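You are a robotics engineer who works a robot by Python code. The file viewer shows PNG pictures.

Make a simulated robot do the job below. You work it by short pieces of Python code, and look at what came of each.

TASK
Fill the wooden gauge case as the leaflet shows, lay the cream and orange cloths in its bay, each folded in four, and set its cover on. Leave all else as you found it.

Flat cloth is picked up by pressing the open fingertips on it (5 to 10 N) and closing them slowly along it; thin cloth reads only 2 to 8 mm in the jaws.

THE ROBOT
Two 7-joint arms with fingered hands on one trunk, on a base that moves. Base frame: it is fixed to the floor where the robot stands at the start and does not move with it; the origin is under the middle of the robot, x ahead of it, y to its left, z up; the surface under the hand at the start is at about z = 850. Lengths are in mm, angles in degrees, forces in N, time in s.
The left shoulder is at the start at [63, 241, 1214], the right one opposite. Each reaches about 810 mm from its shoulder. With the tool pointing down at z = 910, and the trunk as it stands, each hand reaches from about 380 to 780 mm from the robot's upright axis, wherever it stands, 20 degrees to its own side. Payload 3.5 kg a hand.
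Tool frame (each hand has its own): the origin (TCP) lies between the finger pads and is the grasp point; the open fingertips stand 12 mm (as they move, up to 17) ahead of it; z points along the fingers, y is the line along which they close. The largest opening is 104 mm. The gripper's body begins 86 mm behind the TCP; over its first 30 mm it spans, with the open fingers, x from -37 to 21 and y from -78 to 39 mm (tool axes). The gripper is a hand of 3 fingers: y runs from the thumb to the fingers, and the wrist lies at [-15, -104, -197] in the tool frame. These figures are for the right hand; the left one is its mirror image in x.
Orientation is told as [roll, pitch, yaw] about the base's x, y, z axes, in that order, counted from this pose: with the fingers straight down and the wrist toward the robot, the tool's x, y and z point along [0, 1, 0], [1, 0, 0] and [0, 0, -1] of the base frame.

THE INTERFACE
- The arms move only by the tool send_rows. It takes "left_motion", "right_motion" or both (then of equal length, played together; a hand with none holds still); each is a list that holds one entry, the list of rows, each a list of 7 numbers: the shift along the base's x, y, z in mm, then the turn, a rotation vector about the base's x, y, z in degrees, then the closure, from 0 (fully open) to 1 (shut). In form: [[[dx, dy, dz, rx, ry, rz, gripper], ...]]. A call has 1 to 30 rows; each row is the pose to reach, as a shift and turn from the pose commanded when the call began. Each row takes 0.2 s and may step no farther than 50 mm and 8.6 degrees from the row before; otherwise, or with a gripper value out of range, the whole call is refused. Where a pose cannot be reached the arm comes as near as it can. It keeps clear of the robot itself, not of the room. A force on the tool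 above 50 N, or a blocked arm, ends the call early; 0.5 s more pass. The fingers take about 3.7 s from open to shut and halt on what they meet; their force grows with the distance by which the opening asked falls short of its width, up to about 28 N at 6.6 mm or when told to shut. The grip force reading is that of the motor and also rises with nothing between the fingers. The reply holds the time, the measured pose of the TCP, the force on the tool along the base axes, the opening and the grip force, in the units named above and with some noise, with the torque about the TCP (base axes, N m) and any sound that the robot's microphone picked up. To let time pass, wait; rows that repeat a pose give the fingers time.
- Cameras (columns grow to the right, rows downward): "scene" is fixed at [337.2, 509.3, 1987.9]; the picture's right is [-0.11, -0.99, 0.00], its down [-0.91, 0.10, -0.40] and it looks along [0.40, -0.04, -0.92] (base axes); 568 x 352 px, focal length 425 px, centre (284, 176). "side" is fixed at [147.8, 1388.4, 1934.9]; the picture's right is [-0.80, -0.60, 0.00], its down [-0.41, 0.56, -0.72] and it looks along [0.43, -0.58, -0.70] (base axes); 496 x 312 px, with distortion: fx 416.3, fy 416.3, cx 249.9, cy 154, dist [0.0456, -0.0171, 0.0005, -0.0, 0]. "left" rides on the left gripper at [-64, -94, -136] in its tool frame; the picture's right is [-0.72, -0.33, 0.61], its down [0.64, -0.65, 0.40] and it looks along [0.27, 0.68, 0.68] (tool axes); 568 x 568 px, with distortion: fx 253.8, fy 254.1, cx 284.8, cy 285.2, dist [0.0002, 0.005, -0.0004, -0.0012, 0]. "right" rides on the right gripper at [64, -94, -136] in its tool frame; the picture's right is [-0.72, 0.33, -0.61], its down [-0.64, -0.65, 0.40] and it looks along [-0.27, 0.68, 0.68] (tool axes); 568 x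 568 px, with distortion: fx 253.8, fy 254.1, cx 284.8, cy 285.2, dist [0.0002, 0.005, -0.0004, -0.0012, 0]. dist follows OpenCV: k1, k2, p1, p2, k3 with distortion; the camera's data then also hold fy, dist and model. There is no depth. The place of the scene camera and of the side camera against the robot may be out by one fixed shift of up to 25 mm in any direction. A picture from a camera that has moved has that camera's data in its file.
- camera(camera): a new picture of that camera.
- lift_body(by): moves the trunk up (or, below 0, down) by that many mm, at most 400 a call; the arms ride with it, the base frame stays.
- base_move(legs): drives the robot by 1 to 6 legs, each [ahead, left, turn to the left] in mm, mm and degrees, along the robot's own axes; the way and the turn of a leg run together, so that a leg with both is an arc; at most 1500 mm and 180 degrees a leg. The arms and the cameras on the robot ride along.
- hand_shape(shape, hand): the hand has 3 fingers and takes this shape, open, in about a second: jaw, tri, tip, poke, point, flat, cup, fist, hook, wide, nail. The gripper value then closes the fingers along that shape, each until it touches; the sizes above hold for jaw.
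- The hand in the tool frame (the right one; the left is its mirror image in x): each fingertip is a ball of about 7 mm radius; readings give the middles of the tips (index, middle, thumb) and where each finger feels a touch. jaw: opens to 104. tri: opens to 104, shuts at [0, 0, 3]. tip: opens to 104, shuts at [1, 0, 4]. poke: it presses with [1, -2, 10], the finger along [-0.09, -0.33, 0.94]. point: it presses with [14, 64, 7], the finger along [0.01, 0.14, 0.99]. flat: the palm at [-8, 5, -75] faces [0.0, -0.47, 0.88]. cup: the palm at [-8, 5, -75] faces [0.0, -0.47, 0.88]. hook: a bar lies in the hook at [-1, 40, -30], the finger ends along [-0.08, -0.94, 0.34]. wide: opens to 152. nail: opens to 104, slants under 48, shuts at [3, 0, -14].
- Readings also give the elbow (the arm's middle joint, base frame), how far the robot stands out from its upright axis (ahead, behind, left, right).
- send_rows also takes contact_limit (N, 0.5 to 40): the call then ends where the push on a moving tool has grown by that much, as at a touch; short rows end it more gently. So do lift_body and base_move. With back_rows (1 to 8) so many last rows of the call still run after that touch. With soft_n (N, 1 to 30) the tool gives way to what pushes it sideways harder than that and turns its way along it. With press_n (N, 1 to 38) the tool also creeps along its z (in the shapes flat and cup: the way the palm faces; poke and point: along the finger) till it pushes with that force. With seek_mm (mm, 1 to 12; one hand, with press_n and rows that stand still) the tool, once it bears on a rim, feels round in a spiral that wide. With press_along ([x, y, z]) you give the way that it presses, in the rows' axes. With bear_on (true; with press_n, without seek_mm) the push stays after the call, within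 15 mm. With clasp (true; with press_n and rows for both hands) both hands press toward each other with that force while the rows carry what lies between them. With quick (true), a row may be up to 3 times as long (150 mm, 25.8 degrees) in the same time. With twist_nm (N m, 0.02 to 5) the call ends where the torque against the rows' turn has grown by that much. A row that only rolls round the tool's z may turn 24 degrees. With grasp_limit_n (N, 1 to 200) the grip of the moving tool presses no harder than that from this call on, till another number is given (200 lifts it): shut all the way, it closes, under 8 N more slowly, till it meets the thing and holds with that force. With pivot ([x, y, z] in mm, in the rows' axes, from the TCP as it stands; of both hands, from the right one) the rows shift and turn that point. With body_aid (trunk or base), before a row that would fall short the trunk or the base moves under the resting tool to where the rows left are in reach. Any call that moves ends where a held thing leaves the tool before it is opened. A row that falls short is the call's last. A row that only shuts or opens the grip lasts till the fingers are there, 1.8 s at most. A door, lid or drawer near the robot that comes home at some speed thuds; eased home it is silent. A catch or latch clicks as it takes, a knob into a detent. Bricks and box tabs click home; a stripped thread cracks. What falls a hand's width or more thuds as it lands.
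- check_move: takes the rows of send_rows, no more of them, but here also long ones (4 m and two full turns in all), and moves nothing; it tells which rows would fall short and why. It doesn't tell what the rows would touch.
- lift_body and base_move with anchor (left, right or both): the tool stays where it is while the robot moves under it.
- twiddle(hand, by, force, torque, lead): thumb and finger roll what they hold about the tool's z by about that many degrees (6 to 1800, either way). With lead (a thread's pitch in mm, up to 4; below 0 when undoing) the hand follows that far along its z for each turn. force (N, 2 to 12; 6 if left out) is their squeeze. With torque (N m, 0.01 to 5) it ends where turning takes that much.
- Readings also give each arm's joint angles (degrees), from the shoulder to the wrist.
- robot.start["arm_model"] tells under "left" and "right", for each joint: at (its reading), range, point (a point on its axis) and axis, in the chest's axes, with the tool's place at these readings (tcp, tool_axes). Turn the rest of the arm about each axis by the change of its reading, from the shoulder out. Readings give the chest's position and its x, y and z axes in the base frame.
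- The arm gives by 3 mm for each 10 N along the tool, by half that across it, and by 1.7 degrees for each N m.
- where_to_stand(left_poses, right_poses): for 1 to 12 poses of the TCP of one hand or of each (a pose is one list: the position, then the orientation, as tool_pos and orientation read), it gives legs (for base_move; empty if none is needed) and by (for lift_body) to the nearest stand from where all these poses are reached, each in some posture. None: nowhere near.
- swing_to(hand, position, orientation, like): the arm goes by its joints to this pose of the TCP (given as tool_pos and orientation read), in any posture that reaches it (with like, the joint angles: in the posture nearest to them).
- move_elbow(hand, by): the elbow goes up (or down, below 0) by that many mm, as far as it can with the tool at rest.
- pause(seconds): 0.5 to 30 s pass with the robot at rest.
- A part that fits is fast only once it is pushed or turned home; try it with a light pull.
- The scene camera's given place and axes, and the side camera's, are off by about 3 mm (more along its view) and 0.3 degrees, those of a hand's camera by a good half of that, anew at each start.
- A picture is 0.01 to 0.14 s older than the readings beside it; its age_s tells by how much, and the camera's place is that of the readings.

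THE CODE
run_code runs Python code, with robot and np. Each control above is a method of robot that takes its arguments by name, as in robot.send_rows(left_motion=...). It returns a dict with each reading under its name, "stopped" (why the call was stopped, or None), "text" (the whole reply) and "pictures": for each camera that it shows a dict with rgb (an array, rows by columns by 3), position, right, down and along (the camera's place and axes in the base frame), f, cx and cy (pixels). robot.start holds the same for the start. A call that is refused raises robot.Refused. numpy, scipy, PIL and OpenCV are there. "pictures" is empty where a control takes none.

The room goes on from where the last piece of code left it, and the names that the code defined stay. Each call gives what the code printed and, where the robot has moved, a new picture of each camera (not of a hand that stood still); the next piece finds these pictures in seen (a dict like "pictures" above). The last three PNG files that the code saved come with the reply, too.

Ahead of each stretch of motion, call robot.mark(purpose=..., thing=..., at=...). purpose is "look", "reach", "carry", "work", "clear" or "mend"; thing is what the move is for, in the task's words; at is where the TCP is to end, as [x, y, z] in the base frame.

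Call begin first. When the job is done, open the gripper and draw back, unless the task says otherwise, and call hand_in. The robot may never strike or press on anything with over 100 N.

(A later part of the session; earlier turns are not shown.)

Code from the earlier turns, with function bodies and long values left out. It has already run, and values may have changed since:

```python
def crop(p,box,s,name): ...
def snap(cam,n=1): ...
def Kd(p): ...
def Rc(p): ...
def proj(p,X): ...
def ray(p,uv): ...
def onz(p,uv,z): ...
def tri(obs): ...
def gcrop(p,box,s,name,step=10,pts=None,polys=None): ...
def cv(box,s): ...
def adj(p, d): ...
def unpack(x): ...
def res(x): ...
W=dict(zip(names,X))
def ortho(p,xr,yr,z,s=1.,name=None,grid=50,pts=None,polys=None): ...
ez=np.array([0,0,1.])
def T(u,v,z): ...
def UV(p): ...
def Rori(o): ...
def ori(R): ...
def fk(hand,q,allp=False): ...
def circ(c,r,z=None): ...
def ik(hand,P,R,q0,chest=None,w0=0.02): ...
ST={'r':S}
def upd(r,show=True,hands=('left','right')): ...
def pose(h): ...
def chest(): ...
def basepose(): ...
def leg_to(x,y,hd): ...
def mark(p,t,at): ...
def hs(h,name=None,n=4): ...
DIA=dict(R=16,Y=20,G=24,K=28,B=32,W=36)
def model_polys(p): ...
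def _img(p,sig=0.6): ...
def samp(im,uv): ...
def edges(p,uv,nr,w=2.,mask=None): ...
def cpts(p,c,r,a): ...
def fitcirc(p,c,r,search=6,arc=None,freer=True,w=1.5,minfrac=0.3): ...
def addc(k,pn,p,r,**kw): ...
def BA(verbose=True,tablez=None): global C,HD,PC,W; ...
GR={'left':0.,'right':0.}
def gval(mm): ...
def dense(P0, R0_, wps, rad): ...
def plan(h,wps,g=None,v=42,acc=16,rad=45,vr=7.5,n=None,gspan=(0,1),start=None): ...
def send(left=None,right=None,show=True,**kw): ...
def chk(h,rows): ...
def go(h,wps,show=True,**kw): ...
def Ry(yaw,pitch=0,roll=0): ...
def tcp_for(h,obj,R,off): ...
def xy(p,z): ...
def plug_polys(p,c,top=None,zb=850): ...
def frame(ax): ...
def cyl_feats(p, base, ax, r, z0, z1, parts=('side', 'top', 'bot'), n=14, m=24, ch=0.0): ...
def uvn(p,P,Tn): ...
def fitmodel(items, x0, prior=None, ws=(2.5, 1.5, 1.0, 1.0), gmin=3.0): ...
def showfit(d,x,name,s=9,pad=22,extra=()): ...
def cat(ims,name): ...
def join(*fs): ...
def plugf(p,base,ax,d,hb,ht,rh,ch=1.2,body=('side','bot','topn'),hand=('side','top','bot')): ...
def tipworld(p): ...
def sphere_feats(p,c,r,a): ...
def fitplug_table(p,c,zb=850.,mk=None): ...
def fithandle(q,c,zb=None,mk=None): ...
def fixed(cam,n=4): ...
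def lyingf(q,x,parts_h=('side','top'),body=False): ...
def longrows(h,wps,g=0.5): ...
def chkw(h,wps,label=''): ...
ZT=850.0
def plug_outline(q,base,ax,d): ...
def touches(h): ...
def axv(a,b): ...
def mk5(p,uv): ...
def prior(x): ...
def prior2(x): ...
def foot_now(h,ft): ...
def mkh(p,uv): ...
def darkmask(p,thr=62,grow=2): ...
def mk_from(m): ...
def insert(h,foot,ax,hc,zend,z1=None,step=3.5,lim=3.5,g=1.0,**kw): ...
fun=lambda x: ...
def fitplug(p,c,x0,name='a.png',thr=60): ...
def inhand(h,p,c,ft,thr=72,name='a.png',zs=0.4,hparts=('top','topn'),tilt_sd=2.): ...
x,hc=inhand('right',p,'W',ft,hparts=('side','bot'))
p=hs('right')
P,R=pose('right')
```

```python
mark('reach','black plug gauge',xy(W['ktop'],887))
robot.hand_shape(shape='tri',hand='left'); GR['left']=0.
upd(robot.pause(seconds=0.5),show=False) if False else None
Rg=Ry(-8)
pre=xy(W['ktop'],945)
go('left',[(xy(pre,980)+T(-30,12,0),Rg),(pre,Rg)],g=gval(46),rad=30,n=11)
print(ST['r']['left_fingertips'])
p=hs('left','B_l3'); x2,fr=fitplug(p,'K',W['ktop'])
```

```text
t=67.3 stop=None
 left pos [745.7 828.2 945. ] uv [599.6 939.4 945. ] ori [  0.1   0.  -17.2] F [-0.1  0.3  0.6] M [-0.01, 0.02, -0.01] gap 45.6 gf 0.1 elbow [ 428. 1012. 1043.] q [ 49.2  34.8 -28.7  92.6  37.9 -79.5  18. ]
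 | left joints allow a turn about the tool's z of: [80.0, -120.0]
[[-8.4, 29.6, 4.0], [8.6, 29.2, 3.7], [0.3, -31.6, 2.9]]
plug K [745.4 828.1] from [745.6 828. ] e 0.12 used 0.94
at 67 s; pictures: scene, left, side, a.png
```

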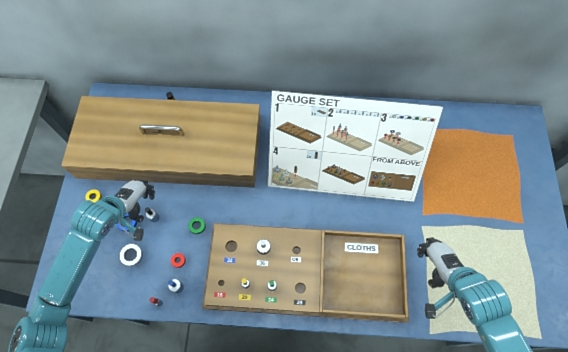

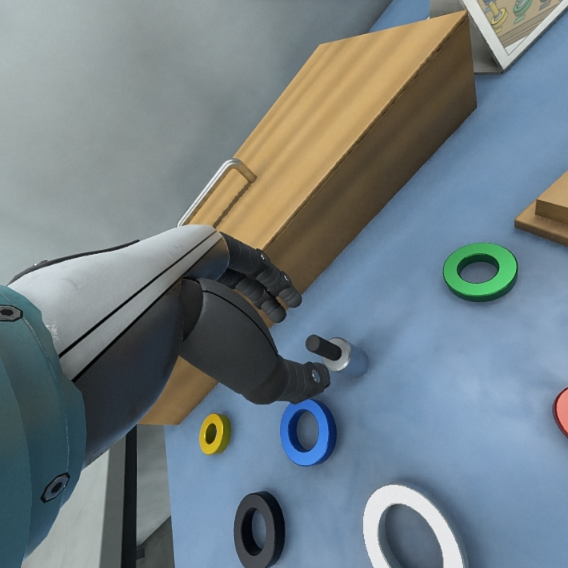

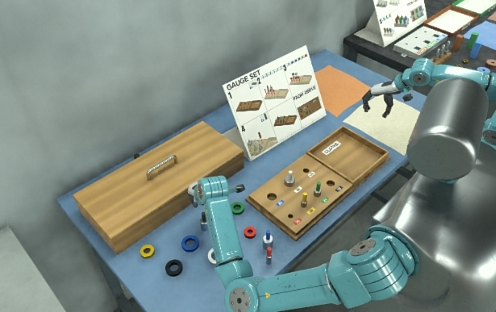

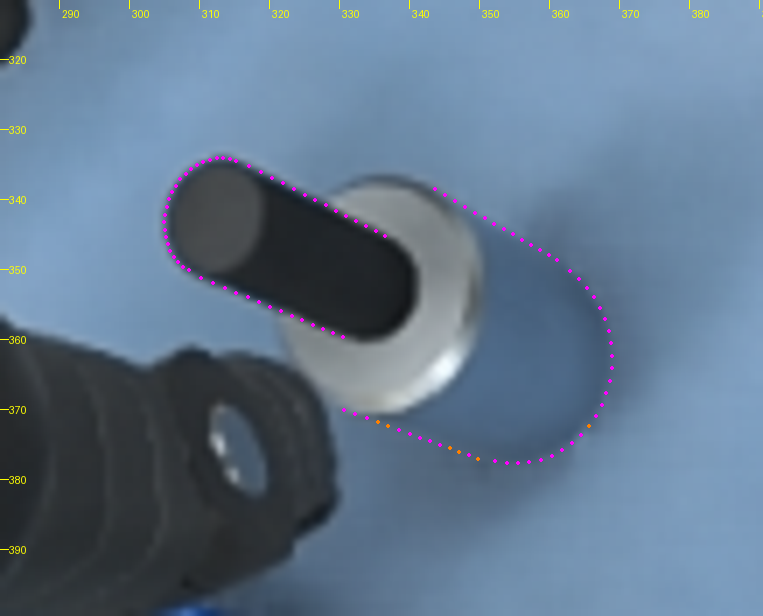

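```python
def grasp_plug(h,c,x2,Rg,z,off,gopen,f=7):
    gp=tcp_for(h,xy(x2,z),Rg,off)
    go(h,[(gp,Rg)],g=gval(gopen),acc=9)
    p=hs(h); x3,fr=fitplug(p,c,x2,None); P,R=pose(h); o=R.T@(xy(x3,P[2])-P); print('in tool',o)
    ok=ST['r']['stopped'] is None and np.abs(o[:2]-np.array(off[:2])).max()<1.6 and fr>0.4
    if ok:
        send(**{h:[[0,0,0,0,0,0,1.0]]*2},grasp_limit_n=f); print(ST['r'][h+'_fingertips'])
    p=hs(h); box=(205,280,325,400) if h=='right' else (250,280,370,400)
    gcrop(p,box,8,'a.png',10,polys=plug_outline(p,xy(x3,ZT),ez,DIA[c]))
    P,R=pose(h); return ok,R.T@(xy(x3,ZT)-P)
ok,ft=grasp_plug('left','K',x2,Rg,887,[0.3,-0.8,0],41); print(ok,ft)
```

```text
t=68.6 stop=None
 left pos [745.8 827.2 886.5] uv [599.9 938.4 886.5] ori [  0.   -0.1 -17.7] F [-0.1  0.6  0.8] M [-0.04, 0.05, -0.02] gap 41.5 gf 0.1 elbow [ 413. 1008. 1023.] q [ 44.   33.6 -29.9  88.4  35.2 -70.9  16.4]
 | left joints allow a turn about the tool's z of: [80.0, -120.0]
plug K [745.  828.2] from [745.4 828.1] e 0.18 used 0.59
in tool [ 0.7 -1.1 -0. ]
t=70.2 stop=None
 left pos [745.9 827.5 887. ] uv [599.9 938.7 887. ] ori [  0.1  -0.1 -17.7] F [0.8 0.3 1. ] M [0.01, 0.14, -0.02] gap 21.8 gf 6.6 elbow [ 413. 1008. 1023.] q [ 44.   33.6 -29.8  88.5  35.2 -71.   16.4]
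 | left_mean force: [0.29, 0.23, 1.16] ; left_touch: [[-6.7, 10.5, 3.4], [6.2, 12.1, 3.8], [1.0, -14.7, 3.2]] ; right_mean force: [0.15, 0.73, 0.2] ; left joints allow a turn about the tool's z of: [80.0, -120.0]
[[-7.5, 15.7, 4.4], [8.6, 16.0, 3.9], [0.2, -19.9, 3.0]]
True [ 0.3 -1.1 37. ]
at 70 s; pictures: scene, left, side, a.png
```

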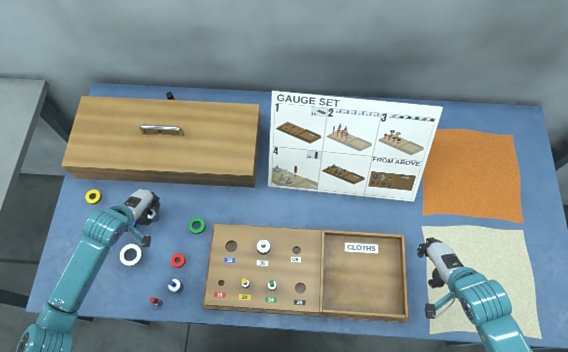

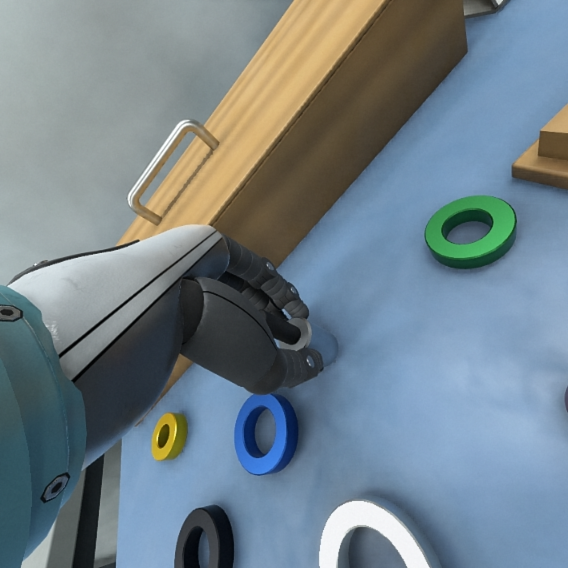

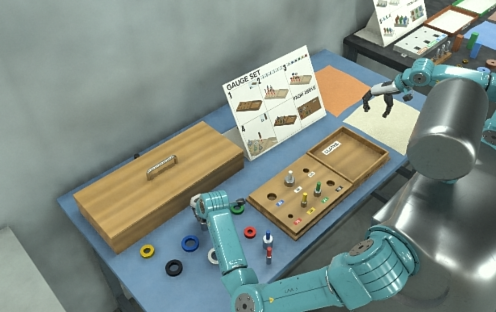

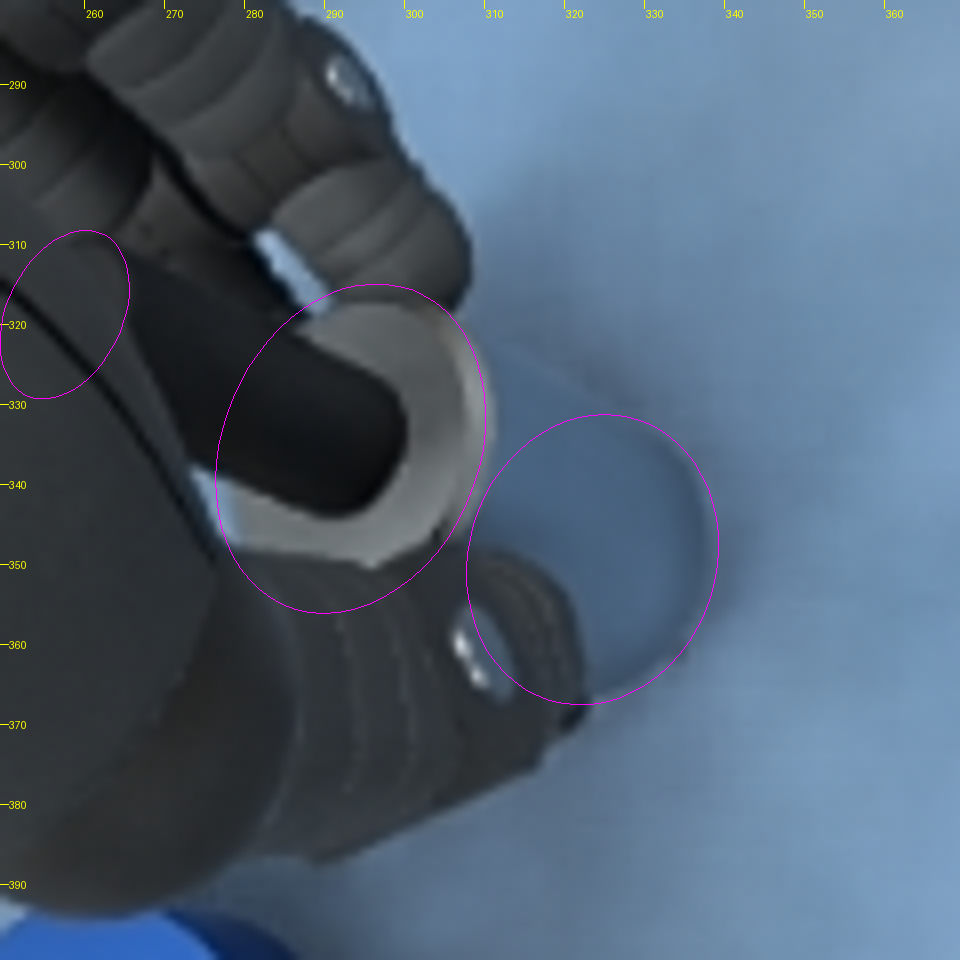

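```python
def carry_plug(h,c,ft,Rh,zc,f,hparts,zh=891):
    P,R=pose(h)
    if f: send(**{h:[[0,0,0,0,0,0,1.0]]},grasp_limit_n=f,show=False)
    tgt=tcp_for(h,xy(W['h'+c],zh),Rh,ft)
    go(h,[(xy(P,zc),R),(xy(tgt,zc),Rh),(tgt,Rh)],rad=30,acc=12)
    print(ST['r'][h+'_fingertips'])
    p=hs(h,None,6); return p,inhand(h,p,c,ft,hparts=hparts)
Rh=Ry(-22)
mark('carry','black plug gauge',tcp_for('left',xy(W['hK'],861),Rh,ft))
p,(x,hc)=carry_plug('left','K',ft,Rh,995,10,('side','bot'))
```

```text
t=74.9 stop=None
 left pos [506.5 442.8 927.4] uv [426.9 520.  927.4] ori [  0.    0.2 -31.6] F [ 0.1  0.1 -1.5] M [0.03, 0.06, 0.0] gap 20.4 gf 10.4 elbow [ 484.  784. 1121.] q [ 78.5  -5.  -90.2  93.7  36.2 -83.7  77.2]
 | left_touch: [[-7.0, 11.6, 4.1], [6.2, 11.8, 3.7], [0.2, -15.3, 3.3]] ; left joints allow a turn about the tool's z of: [120.0, -50.0]
[[-9.2, 16.3, 4.2], [9.3, 16.3, 3.9], [-0.8, -19.6, 2.4]]
foot [507.46, 443.93, 887.68, -0.32, -0.26] sd [0.45, 0.09, 0.85, 0.32, 0.11] pred [505.6 443.8 890.4] hole [506.2 443.3 879. ] model [505.7 443.4 879. ] e 0.14 0.11
at 75 s; pictures: scene, left, side, a.png
```

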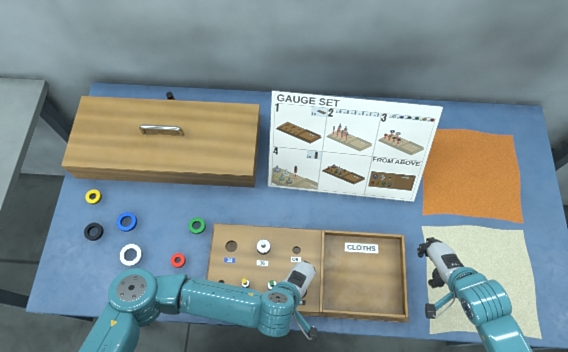

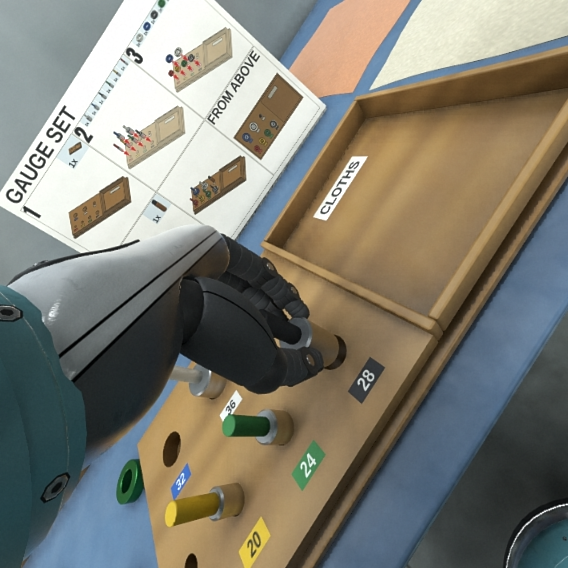

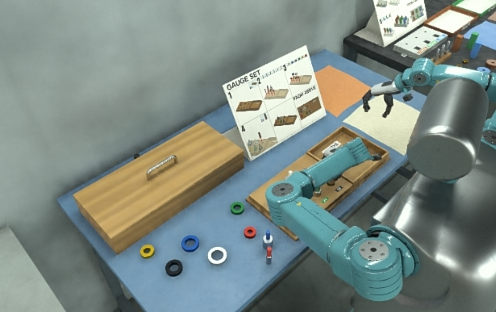

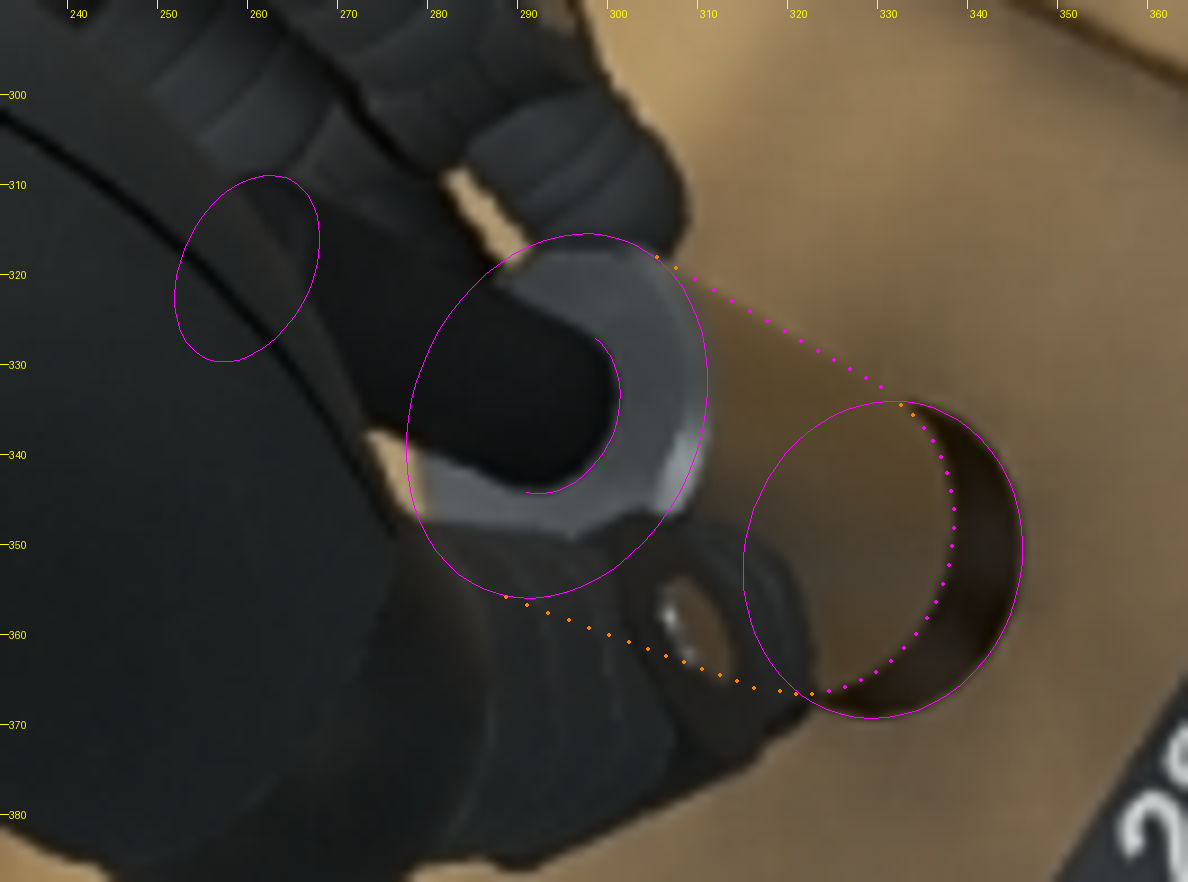

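```python
x,hc=inhand('left',p,'K',ft,hparts=('side','bot'),zs=0.02,name=None)
if np.abs(x[3:]).max()<3:
    f=insert('left',x[:3],axv(x[3],x[4]),hc,860.0,lim=4)
p=hs('left')
gcrop(p,(250,280,370,400),8,'a.png',10,polys=plug_outline(p,xy(W['hK'],861),ez,28)[1:]+[proj(p,circ(W['hK'],14.1))])
```

```text
foot [506.03, 443.88, 890.4, -1.18, -0.26] sd [0.09, 0.13, 0.02, 0.16, 0.16] pred [505.6 443.8 890.4] hole [506.2 443.3 879. ] model [505.7 443.4 879. ] e 0.15 0.11
t=77.5 stop=stopped in row 9 (left hand): the force on the tool changed by as much as was asked; the commanded pose now lies on the row's line, as far along as the tool got
 left pos [506.8 441.8 899.1] uv [427.4 519.  899.1] ori [ -0.9   0.9 -31.6] F [-1.3  0.2  0.7] M [0.01, -0.04, 0.03] gap 19.7 gf 10.4 elbow [ 479.  786. 1105.] q [ 75.4  -4.8 -91.7  91.3  33.9 -80.4  77.1]
 | left_touch: [[-6.5, 10.6, 4.3], [6.4, 12.0, 4.1], [0.1, -15.1, 2.7]] ; left joints allow a turn about the tool's z of: [120.0, -50.0] ; stopped in row 9 (left hand): the force on the tool changed by as much as was asked; the commanded pose now lies on the row's line, as far along as the tool got
foot now [505.6 442.6 862.1]
at 78 s; pictures: scene, left, side, a.png
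```

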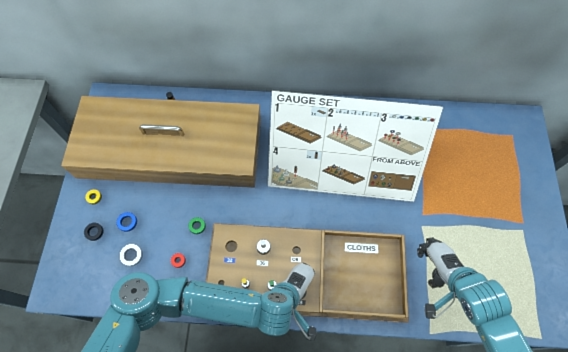

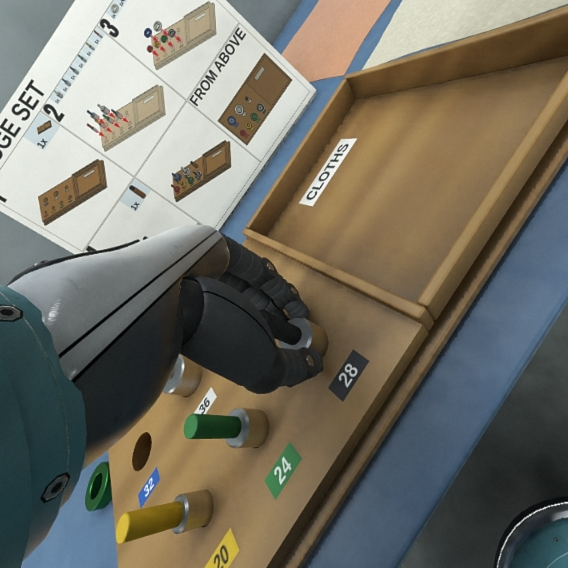

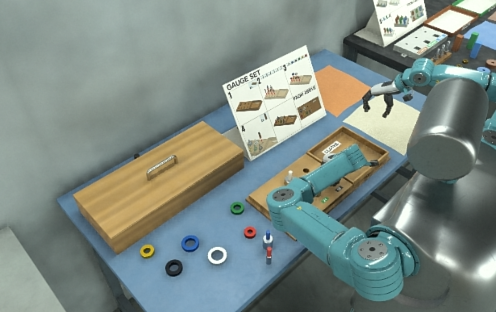

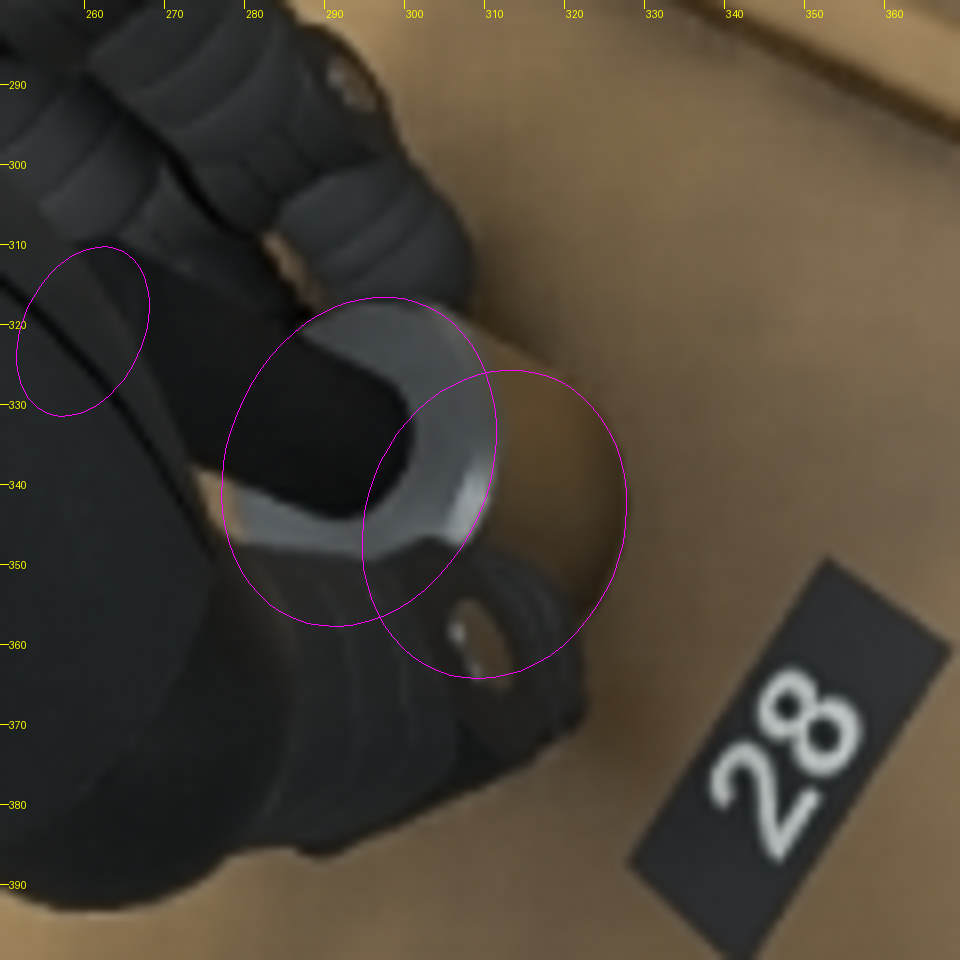

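```python
P,R=pose('left')
mark('clear','black plug gauge',xy(P,985))
send(left=[[0,0,0,0,0,0,gval(42)]],show=False)
Rg=Ry(-3); pre=xy(W['btop'],945)
mark('reach','blue plug gauge',xy(pre,887))
rows=plan('left',[(xy(P,985),None),(xy(pre,985),Rg),(pre,Rg)],g=gval(48),rad=35); chk('left',rows)
send(left=rows)
p=hs('left','B_l4'); x2,fr=fitplug(p,'B',W['btop']); xr,fr=fitplug(p,'R',W['rtop'],'b.png')
```

```text
check left 13 every row is in reach
left fingertips at the last pose, as now bent (base frame): [[571.0, 751.0, 941.0], [575.0, 767.0, 941.0], [517.0, 771.0, 942.0]]
t=81.9 stop=None
 left pos [545.3 764.4 944.5] uv [412.4 843.6 944.5] ori [ -0.2  -0.1 -12.3] F [ 0.5 -0.4  0.9] M [0.09, 0.14, 0.01] gap 46.2 gf 0.1 elbow [ 433. 1082. 1147.] q [ 76.1  55.  -85.7 139.2  35.9 -84.7  82.2]
 | left joints allow a turn about the tool's z of: [250.0, -80.0]
plug B [545.4 764.1] from [545.7 764.2] e 0.16 used 0.83
plug R [509.5 809.8] from [509.5 810.4] e 0.09 used 0.95
at 82 s; pictures: scene, left, side, a.png, b.png
```

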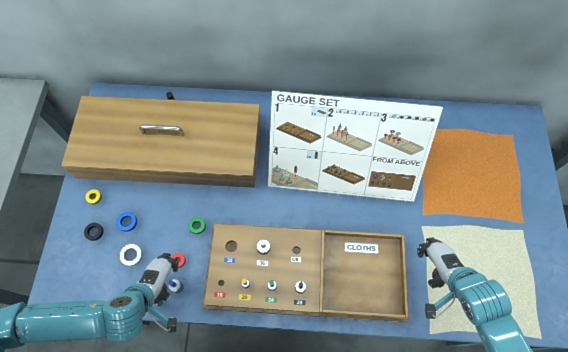

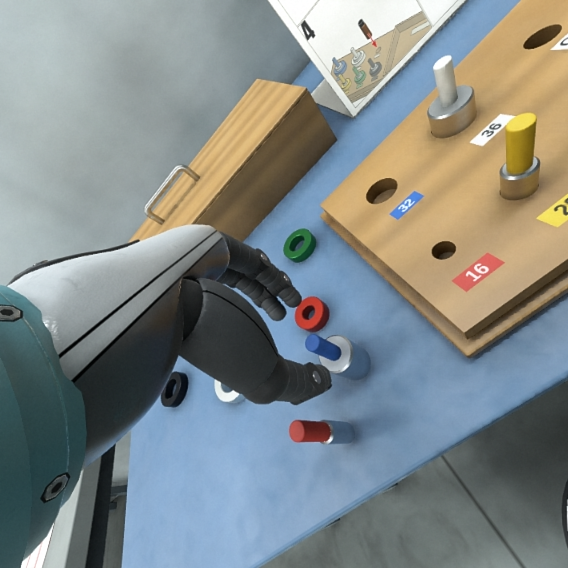

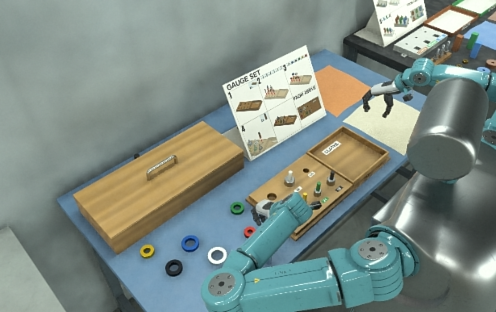

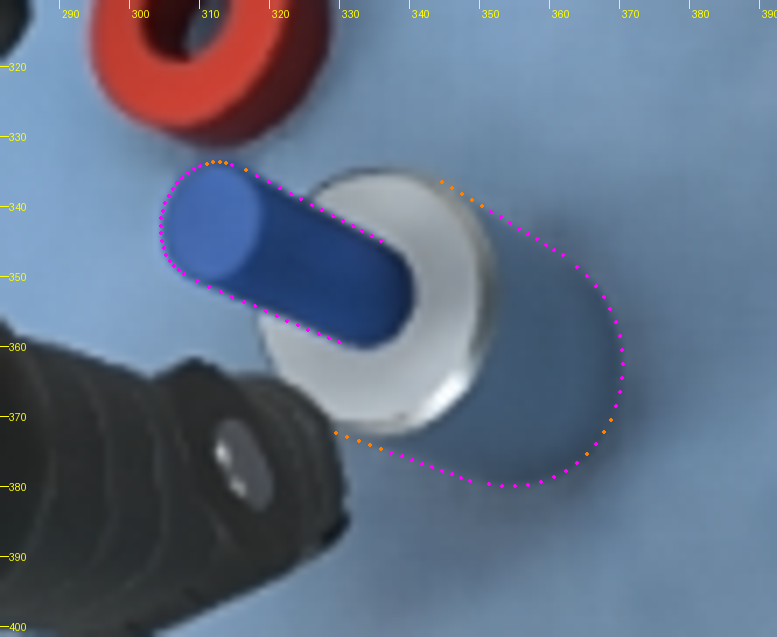

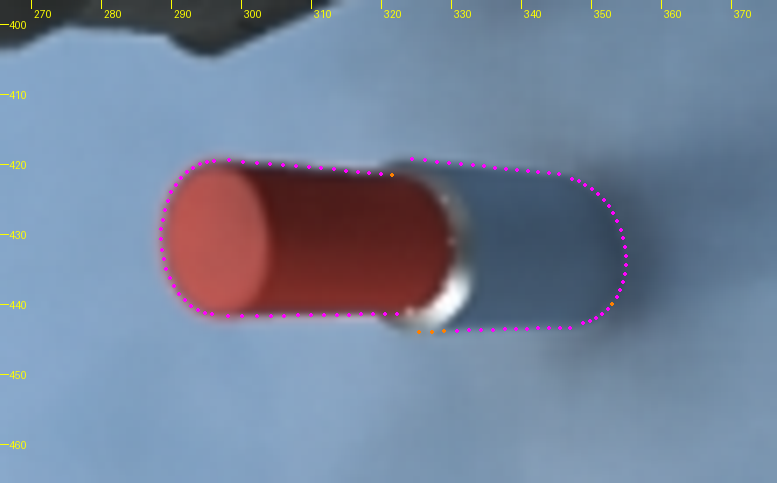

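```python
ok,ft=grasp_plug('left','B',x2,Rg,887,[0.3,-0.8,0],45); print(ok,ft)
tch=ST['r'].get('left_touch'); print(tch)
if ok and ST['r']['left_finger_gap']>20:
    Rh=Ry(-3)
    mark('carry','blue plug gauge',tcp_for('left',xy(W['hB'],861),Rh,ft))
    P,R=pose('left'); send(left=[[0,0,0,0,0,0,1.0]],grasp_limit_n=11,show=False)
    tgt=tcp_for('left',xy(W['hB'],891),Rh,ft)
    go('left',[(xy(P,952),R),(xy(tgt,952),Rh),(tgt,Rh)],rad=25,acc=11)
    p=hs('left',None,6); x,hc=inhand('left',p,'B',ft,hparts=('side','bot'),zs=0.02)
```

```text
t=83.2 stop=None
 left pos [546.1 763.5 887.1] uv [413.3 842.8 887.1] ori [  0.3   0.  -12.3] F [0.  0.2 0.5] M [0.0, 0.03, -0.01] gap 45.6 gf 0.1 elbow [ 426. 1076. 1118.] q [ 68.4  53.3 -89.8 134.1  25.2 -80.1  83.3]
 | left joints allow a turn about the tool's z of: [240.0, -90.0]
plug B [544.7 764. ] from [545.4 764.1] e 0.19 used 0.44
in tool [ 0.1 -1.5  0. ]
t=84.8 stop=None
 left pos [545.8 763.6 887.3] uv [413.  842.9 887.3] ori [  0.3   0.  -12.3] F [0.2 0.6 0.5] M [-0.03, 0.11, -0.02] gap 24.8 gf 7.1 elbow [ 426. 1077. 1118.] q [ 68.4  53.4 -89.8 134.1  25.2 -80.1  83.3]
 | left_mean force: [-0.14, 0.31, 0.65] ; left_touch: [[-6.2, 14.8, 4.5], [7.4, 14.3, 4.1], [-0.6, -14.8, 2.4]] ; right_mean force: [-0.05, 0.35, 0.44] ; left joints allow a turn about the tool's z of: [240.0, -90.0]
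[[-8.4, 19.4, 3.8], [8.2, 19.9, 4.1], [0.1, -20.7, 3.0]]
True [-0.1 -1.2 37.3]
[[-6.2, 14.8, 4.5], [7.4, 14.3, 4.1], [-0.6, -14.8, 2.4]]
t=87.7 stop=None
 left pos [635.7 614.1 928. ] uv [526.2 710.1 928. ] ori [ -0.1   0.3 -12.9] F [-0.5  0.5 -1.6] M [-0.02, -0.01, -0.02] gap 24.8 gf 11.2 elbow [ 500.  929. 1129.] q [ 78.9  23.  -85.5 102.4  37.7 -81.8  77.3]
 | left_touch: [[-5.9, 15.7, 3.8], [7.3, 14.7, 4.4], [-0.4, -15.5, 2.6]] ; left joints allow a turn about the tool's z of: [140.0, -120.0]
foot [636.19, 614.23, 890.71, -0.93, -0.34] sd [0.11, 0.11, 0.02, 0.17, 0.13] pred [634.3 614.3 890.7] hole [634.5 613.9 879.1] model [633.9 614.4 879.1] e 0.14 0.11
at 88 s; pictures: scene, left, side, a.png
```

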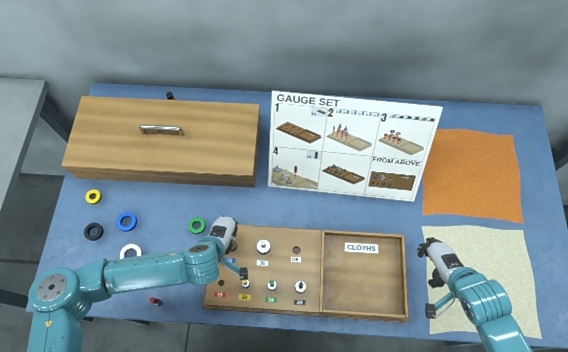

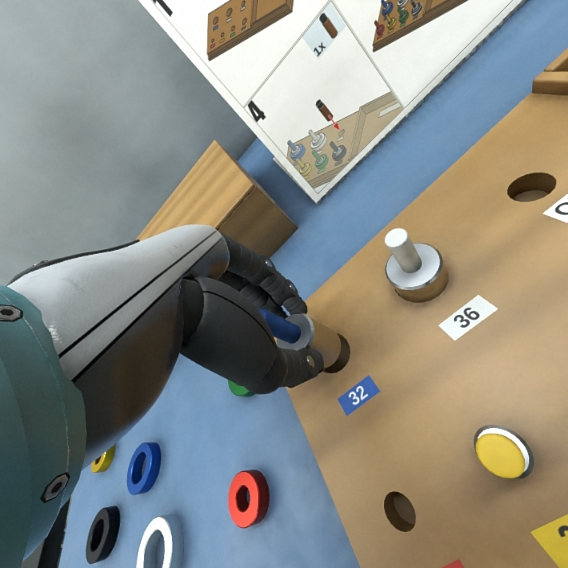

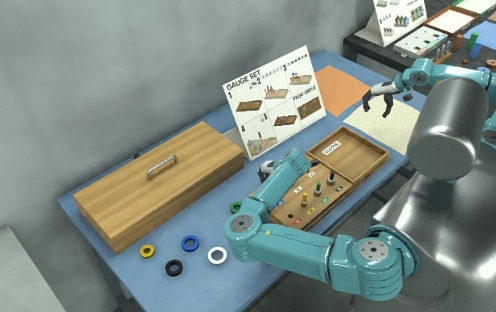

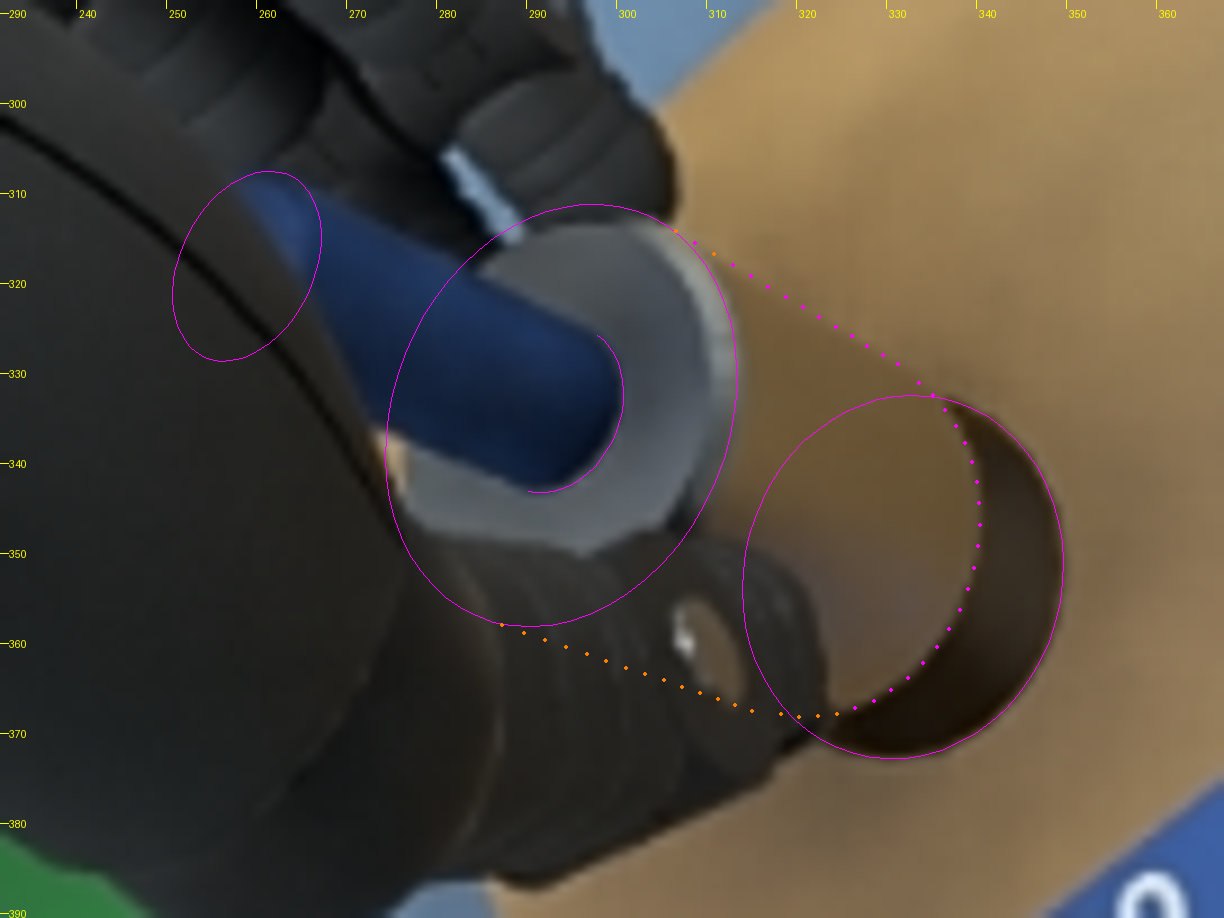

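```python
def debias(p,x,b=0.45):
    v=x[:2]-p['position'][:2]; v/=np.linalg.norm(v); y=x.copy(); y[:2]-=b*v; y[3:]+=np.degrees(b/40)*v; return y
y=debias(p,x)
f=insert('left',y[:3],axv(y[3],y[4]),hc,860.5,lim=4.5)
p=hs('left')
gcrop(p,(250,280,370,400),8,'a.png',10,polys=plug_outline(p,xy(W['hB'],861),ez,32)[1:]+[proj(p,circ(W['hB'],16.1))])
chkw('left',[(xy(W['hB'],975),Ry(-10)),(xy(W['rtop'],975),Ry(-50)),(xy(W['rtop'],906),Ry(-50)),(xy(W['rtop'],965),Ry(-50)),(xy(W['hR'],965),Ry(-25)),(xy(W['hR'],917),Ry(-25))])
```

```text
t=89.9 stop=None
 left pos [634.4 614.1 899.1] uv [525.  709.9 899.1] ori [ -0.1   0.2 -12.9] F [-0.4  0.2  0. ] M [-0.04, 0.01, -0.02] gap 24.8 gf 11.0 elbow [ 495.  929. 1113.] q [ 75.8  22.7 -86.9 100.7  34.2 -79.3  78.1]
 | left_touch: [[-5.6, 14.8, 3.9], [6.8, 15.1, 4.6], [-0.7, -16.2, 3.2]] ; left joints allow a turn about the tool's z of: [130.0, -110.0]
foot now [634.5 614.1 861.8]
 -> every row is in reach | left fingertips at the last pose, as now bent (base frame): [[550.0, 628.0, 913.0], [560.0, 642.0, 912.0], [522.0, 657.0, 913.0]]
at 90 s; pictures: scene, left, side, a.png
```

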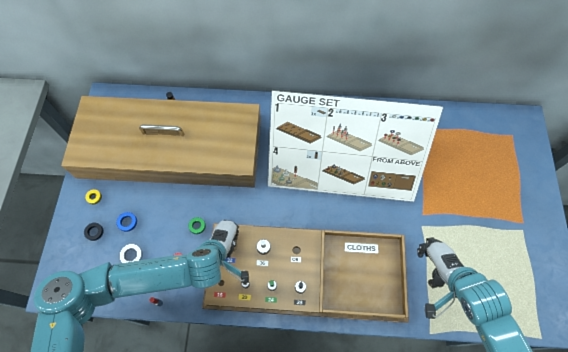

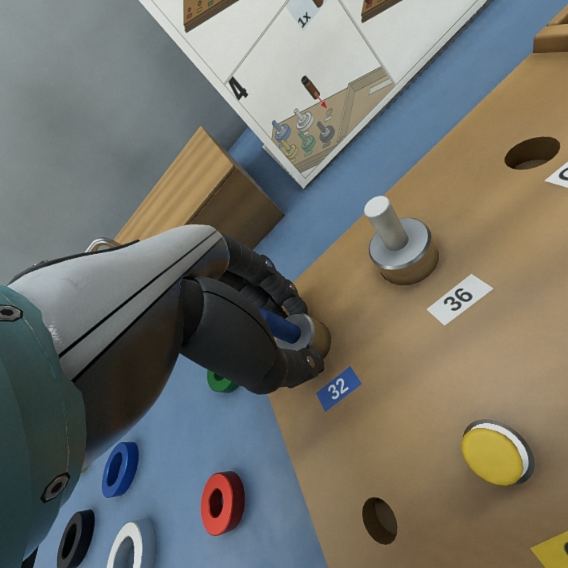

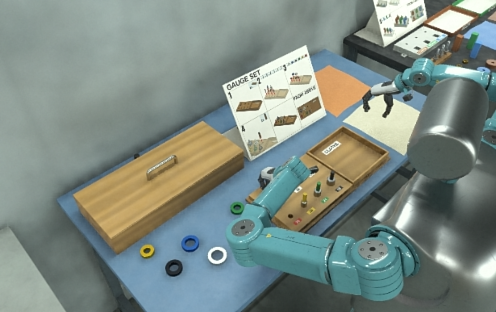

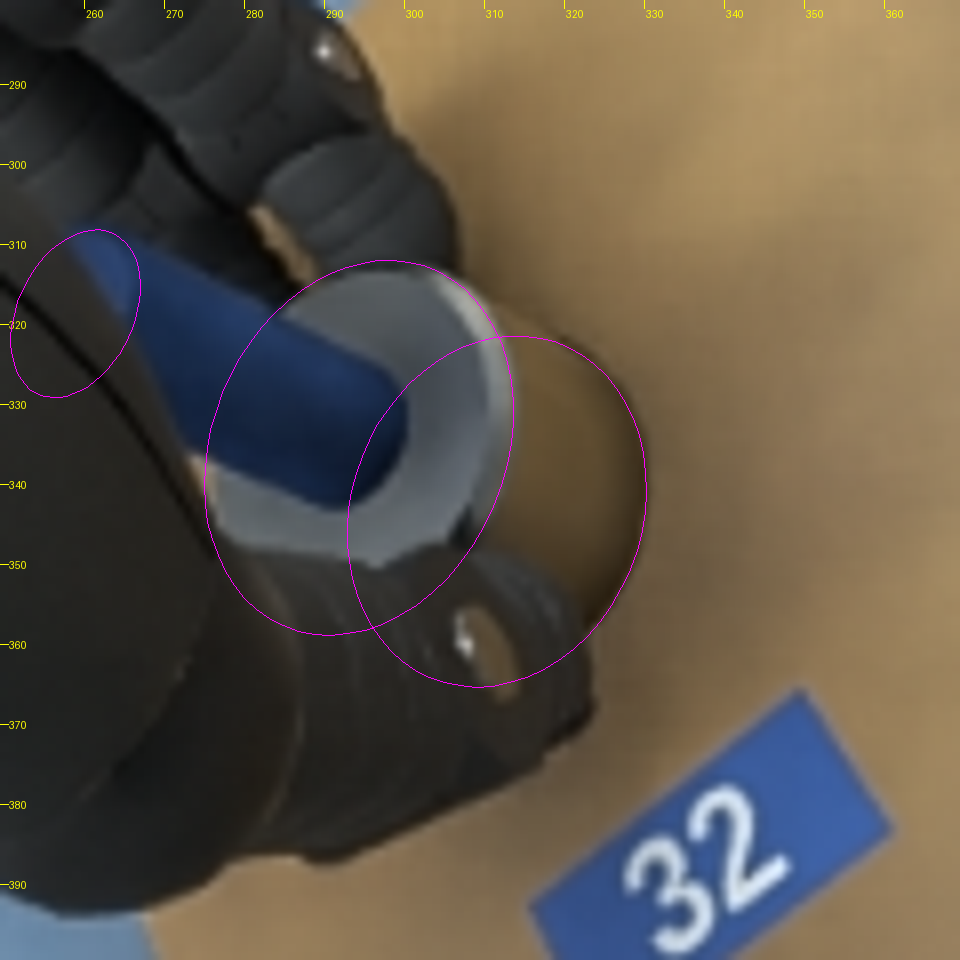

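```python
P,R=pose('left')
mark('clear','blue plug gauge',xy(P,975))
send(left=[[0,0,0,0,0,0,gval(45)]],show=False)
Rg=Ry(-45); pre=xy(xr,945)
mark('reach','red plug gauge',xy(pre,887))
rows=plan('left',[(xy(P,978),None),(xy(pre,975),Rg),(pre,Rg)],g=gval(38),rad=30); chk('left',rows)
send(left=rows)
p=hs('left','B_l5'); x2,fr=fitplug(p,'R',xr)
```

```text
check left 11 every row is in reach
left fingertips at the last pose, as now bent (base frame): [[519.0, 781.0, 941.0], [533.0, 791.0, 941.0], [492.0, 834.0, 942.0]]
t=93.9 stop=None
 left pos [509.  810.3 945.4] uv [369.1 882.9 945.4] ori [ -0.1   0.2 -54.6] F [0.5 0.2 0.5] M [0.03, 0.08, -0.01] gap 36.7 gf 0.1 elbow [ 345. 1155. 1184.] q [ 74.8  77.9 -84.2 138.8  62.3 -48.1  21.8]
 | left joints allow a turn about the tool's z of: [210.0, -10.0]
plug R [509.  810.8] from [509.5 809.8] e 0.15 used 0.94
at 94 s; pictures: scene, left, side, a.png
```

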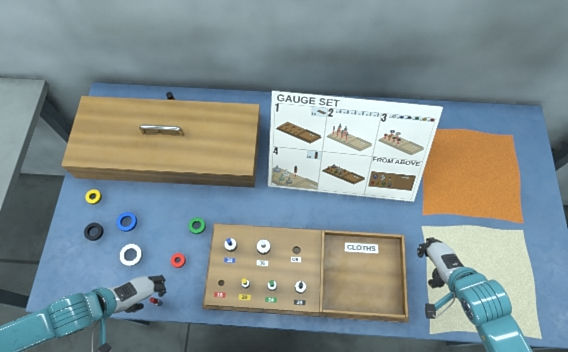

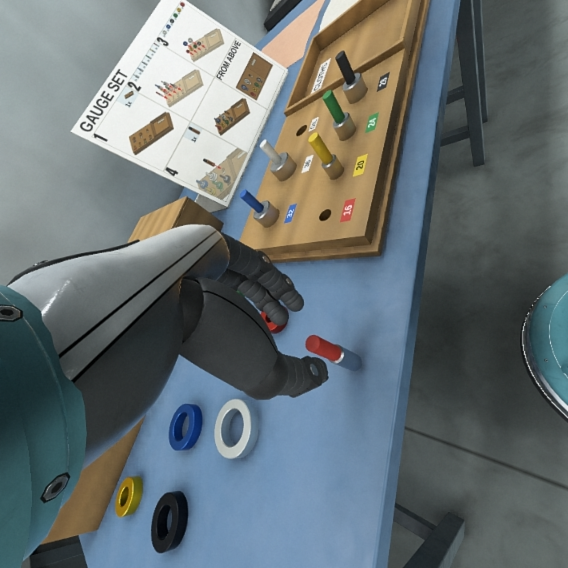

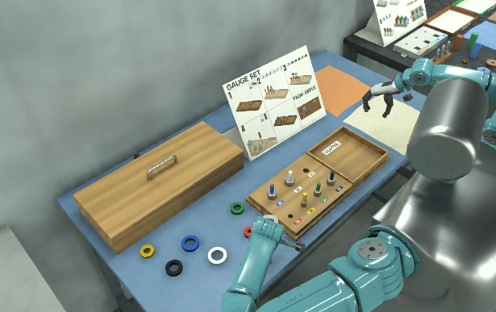

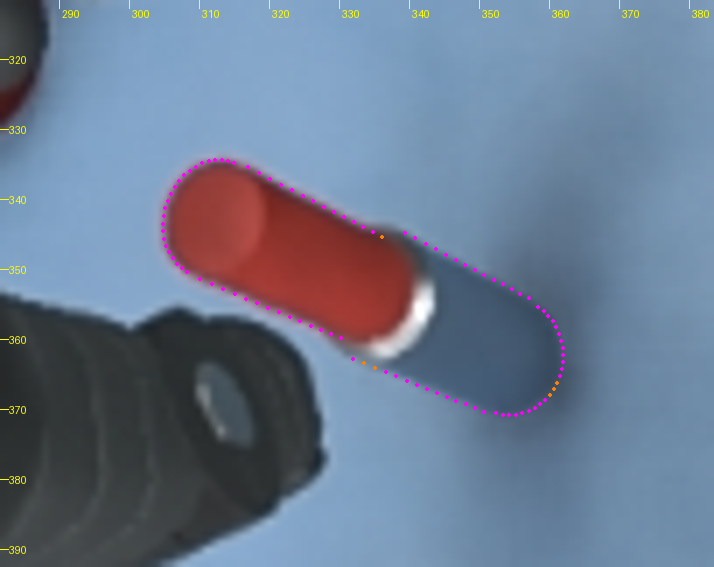

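```python
ok,ft=grasp_plug('left','R',x2,Rg,886.5,[-0.2,0.0,0],30,f=5); print(ok,ft)
```

```text
t=95.2 stop=None
 left pos [509.2 810.3 886.2] uv [369.2 882.9 886.2] ori [ -0.2   0.3 -54. ] F [-0.2  0.5  0.8] M [0.0, 0.01, -0.01] gap 31.3 gf 0.0 elbow [ 351. 1148. 1162.] q [ 66.3  74.8 -87.8 133.9  49.7 -41.8  25.5]
 | left joints allow a turn about the tool's z of: [210.0, -120.0]
plug R [508.8 810.7] from [509.  810.8] e 0.19 used 0.55
in tool [-0.1 -0.6  0. ]
t=97.0 stop=None
 left pos [509.2 810.2 886.9] uv [369.3 882.8 886.9] ori [ -0.2   0.3 -54. ] F [-0.4  0.2  1.8] M [0.03, -0.01, 0.02] gap 6.8 gf 4.9 elbow [ 351. 1148. 1162.] q [ 66.3  74.8 -87.8 134.   49.8 -41.9  25.5]
 | left_mean force: [-0.3, 0.22, 1.15] ; left_touch: [[-4.8, 5.4, 5.6], [6.3, 5.2, 3.9], [0.2, -9.3, 2.2]] ; right_mean force: [-0.34, 0.43, 0.24] ; left joints allow a turn about the tool's z of: [210.0, -120.0]
[[-8.8, 8.0, 5.0], [9.5, 9.9, 4.0], [1.0, -14.7, 2.9]]
True [ 0.1 -0.5 36.9]
at 97 s; pictures: scene, left, side, a.png
```

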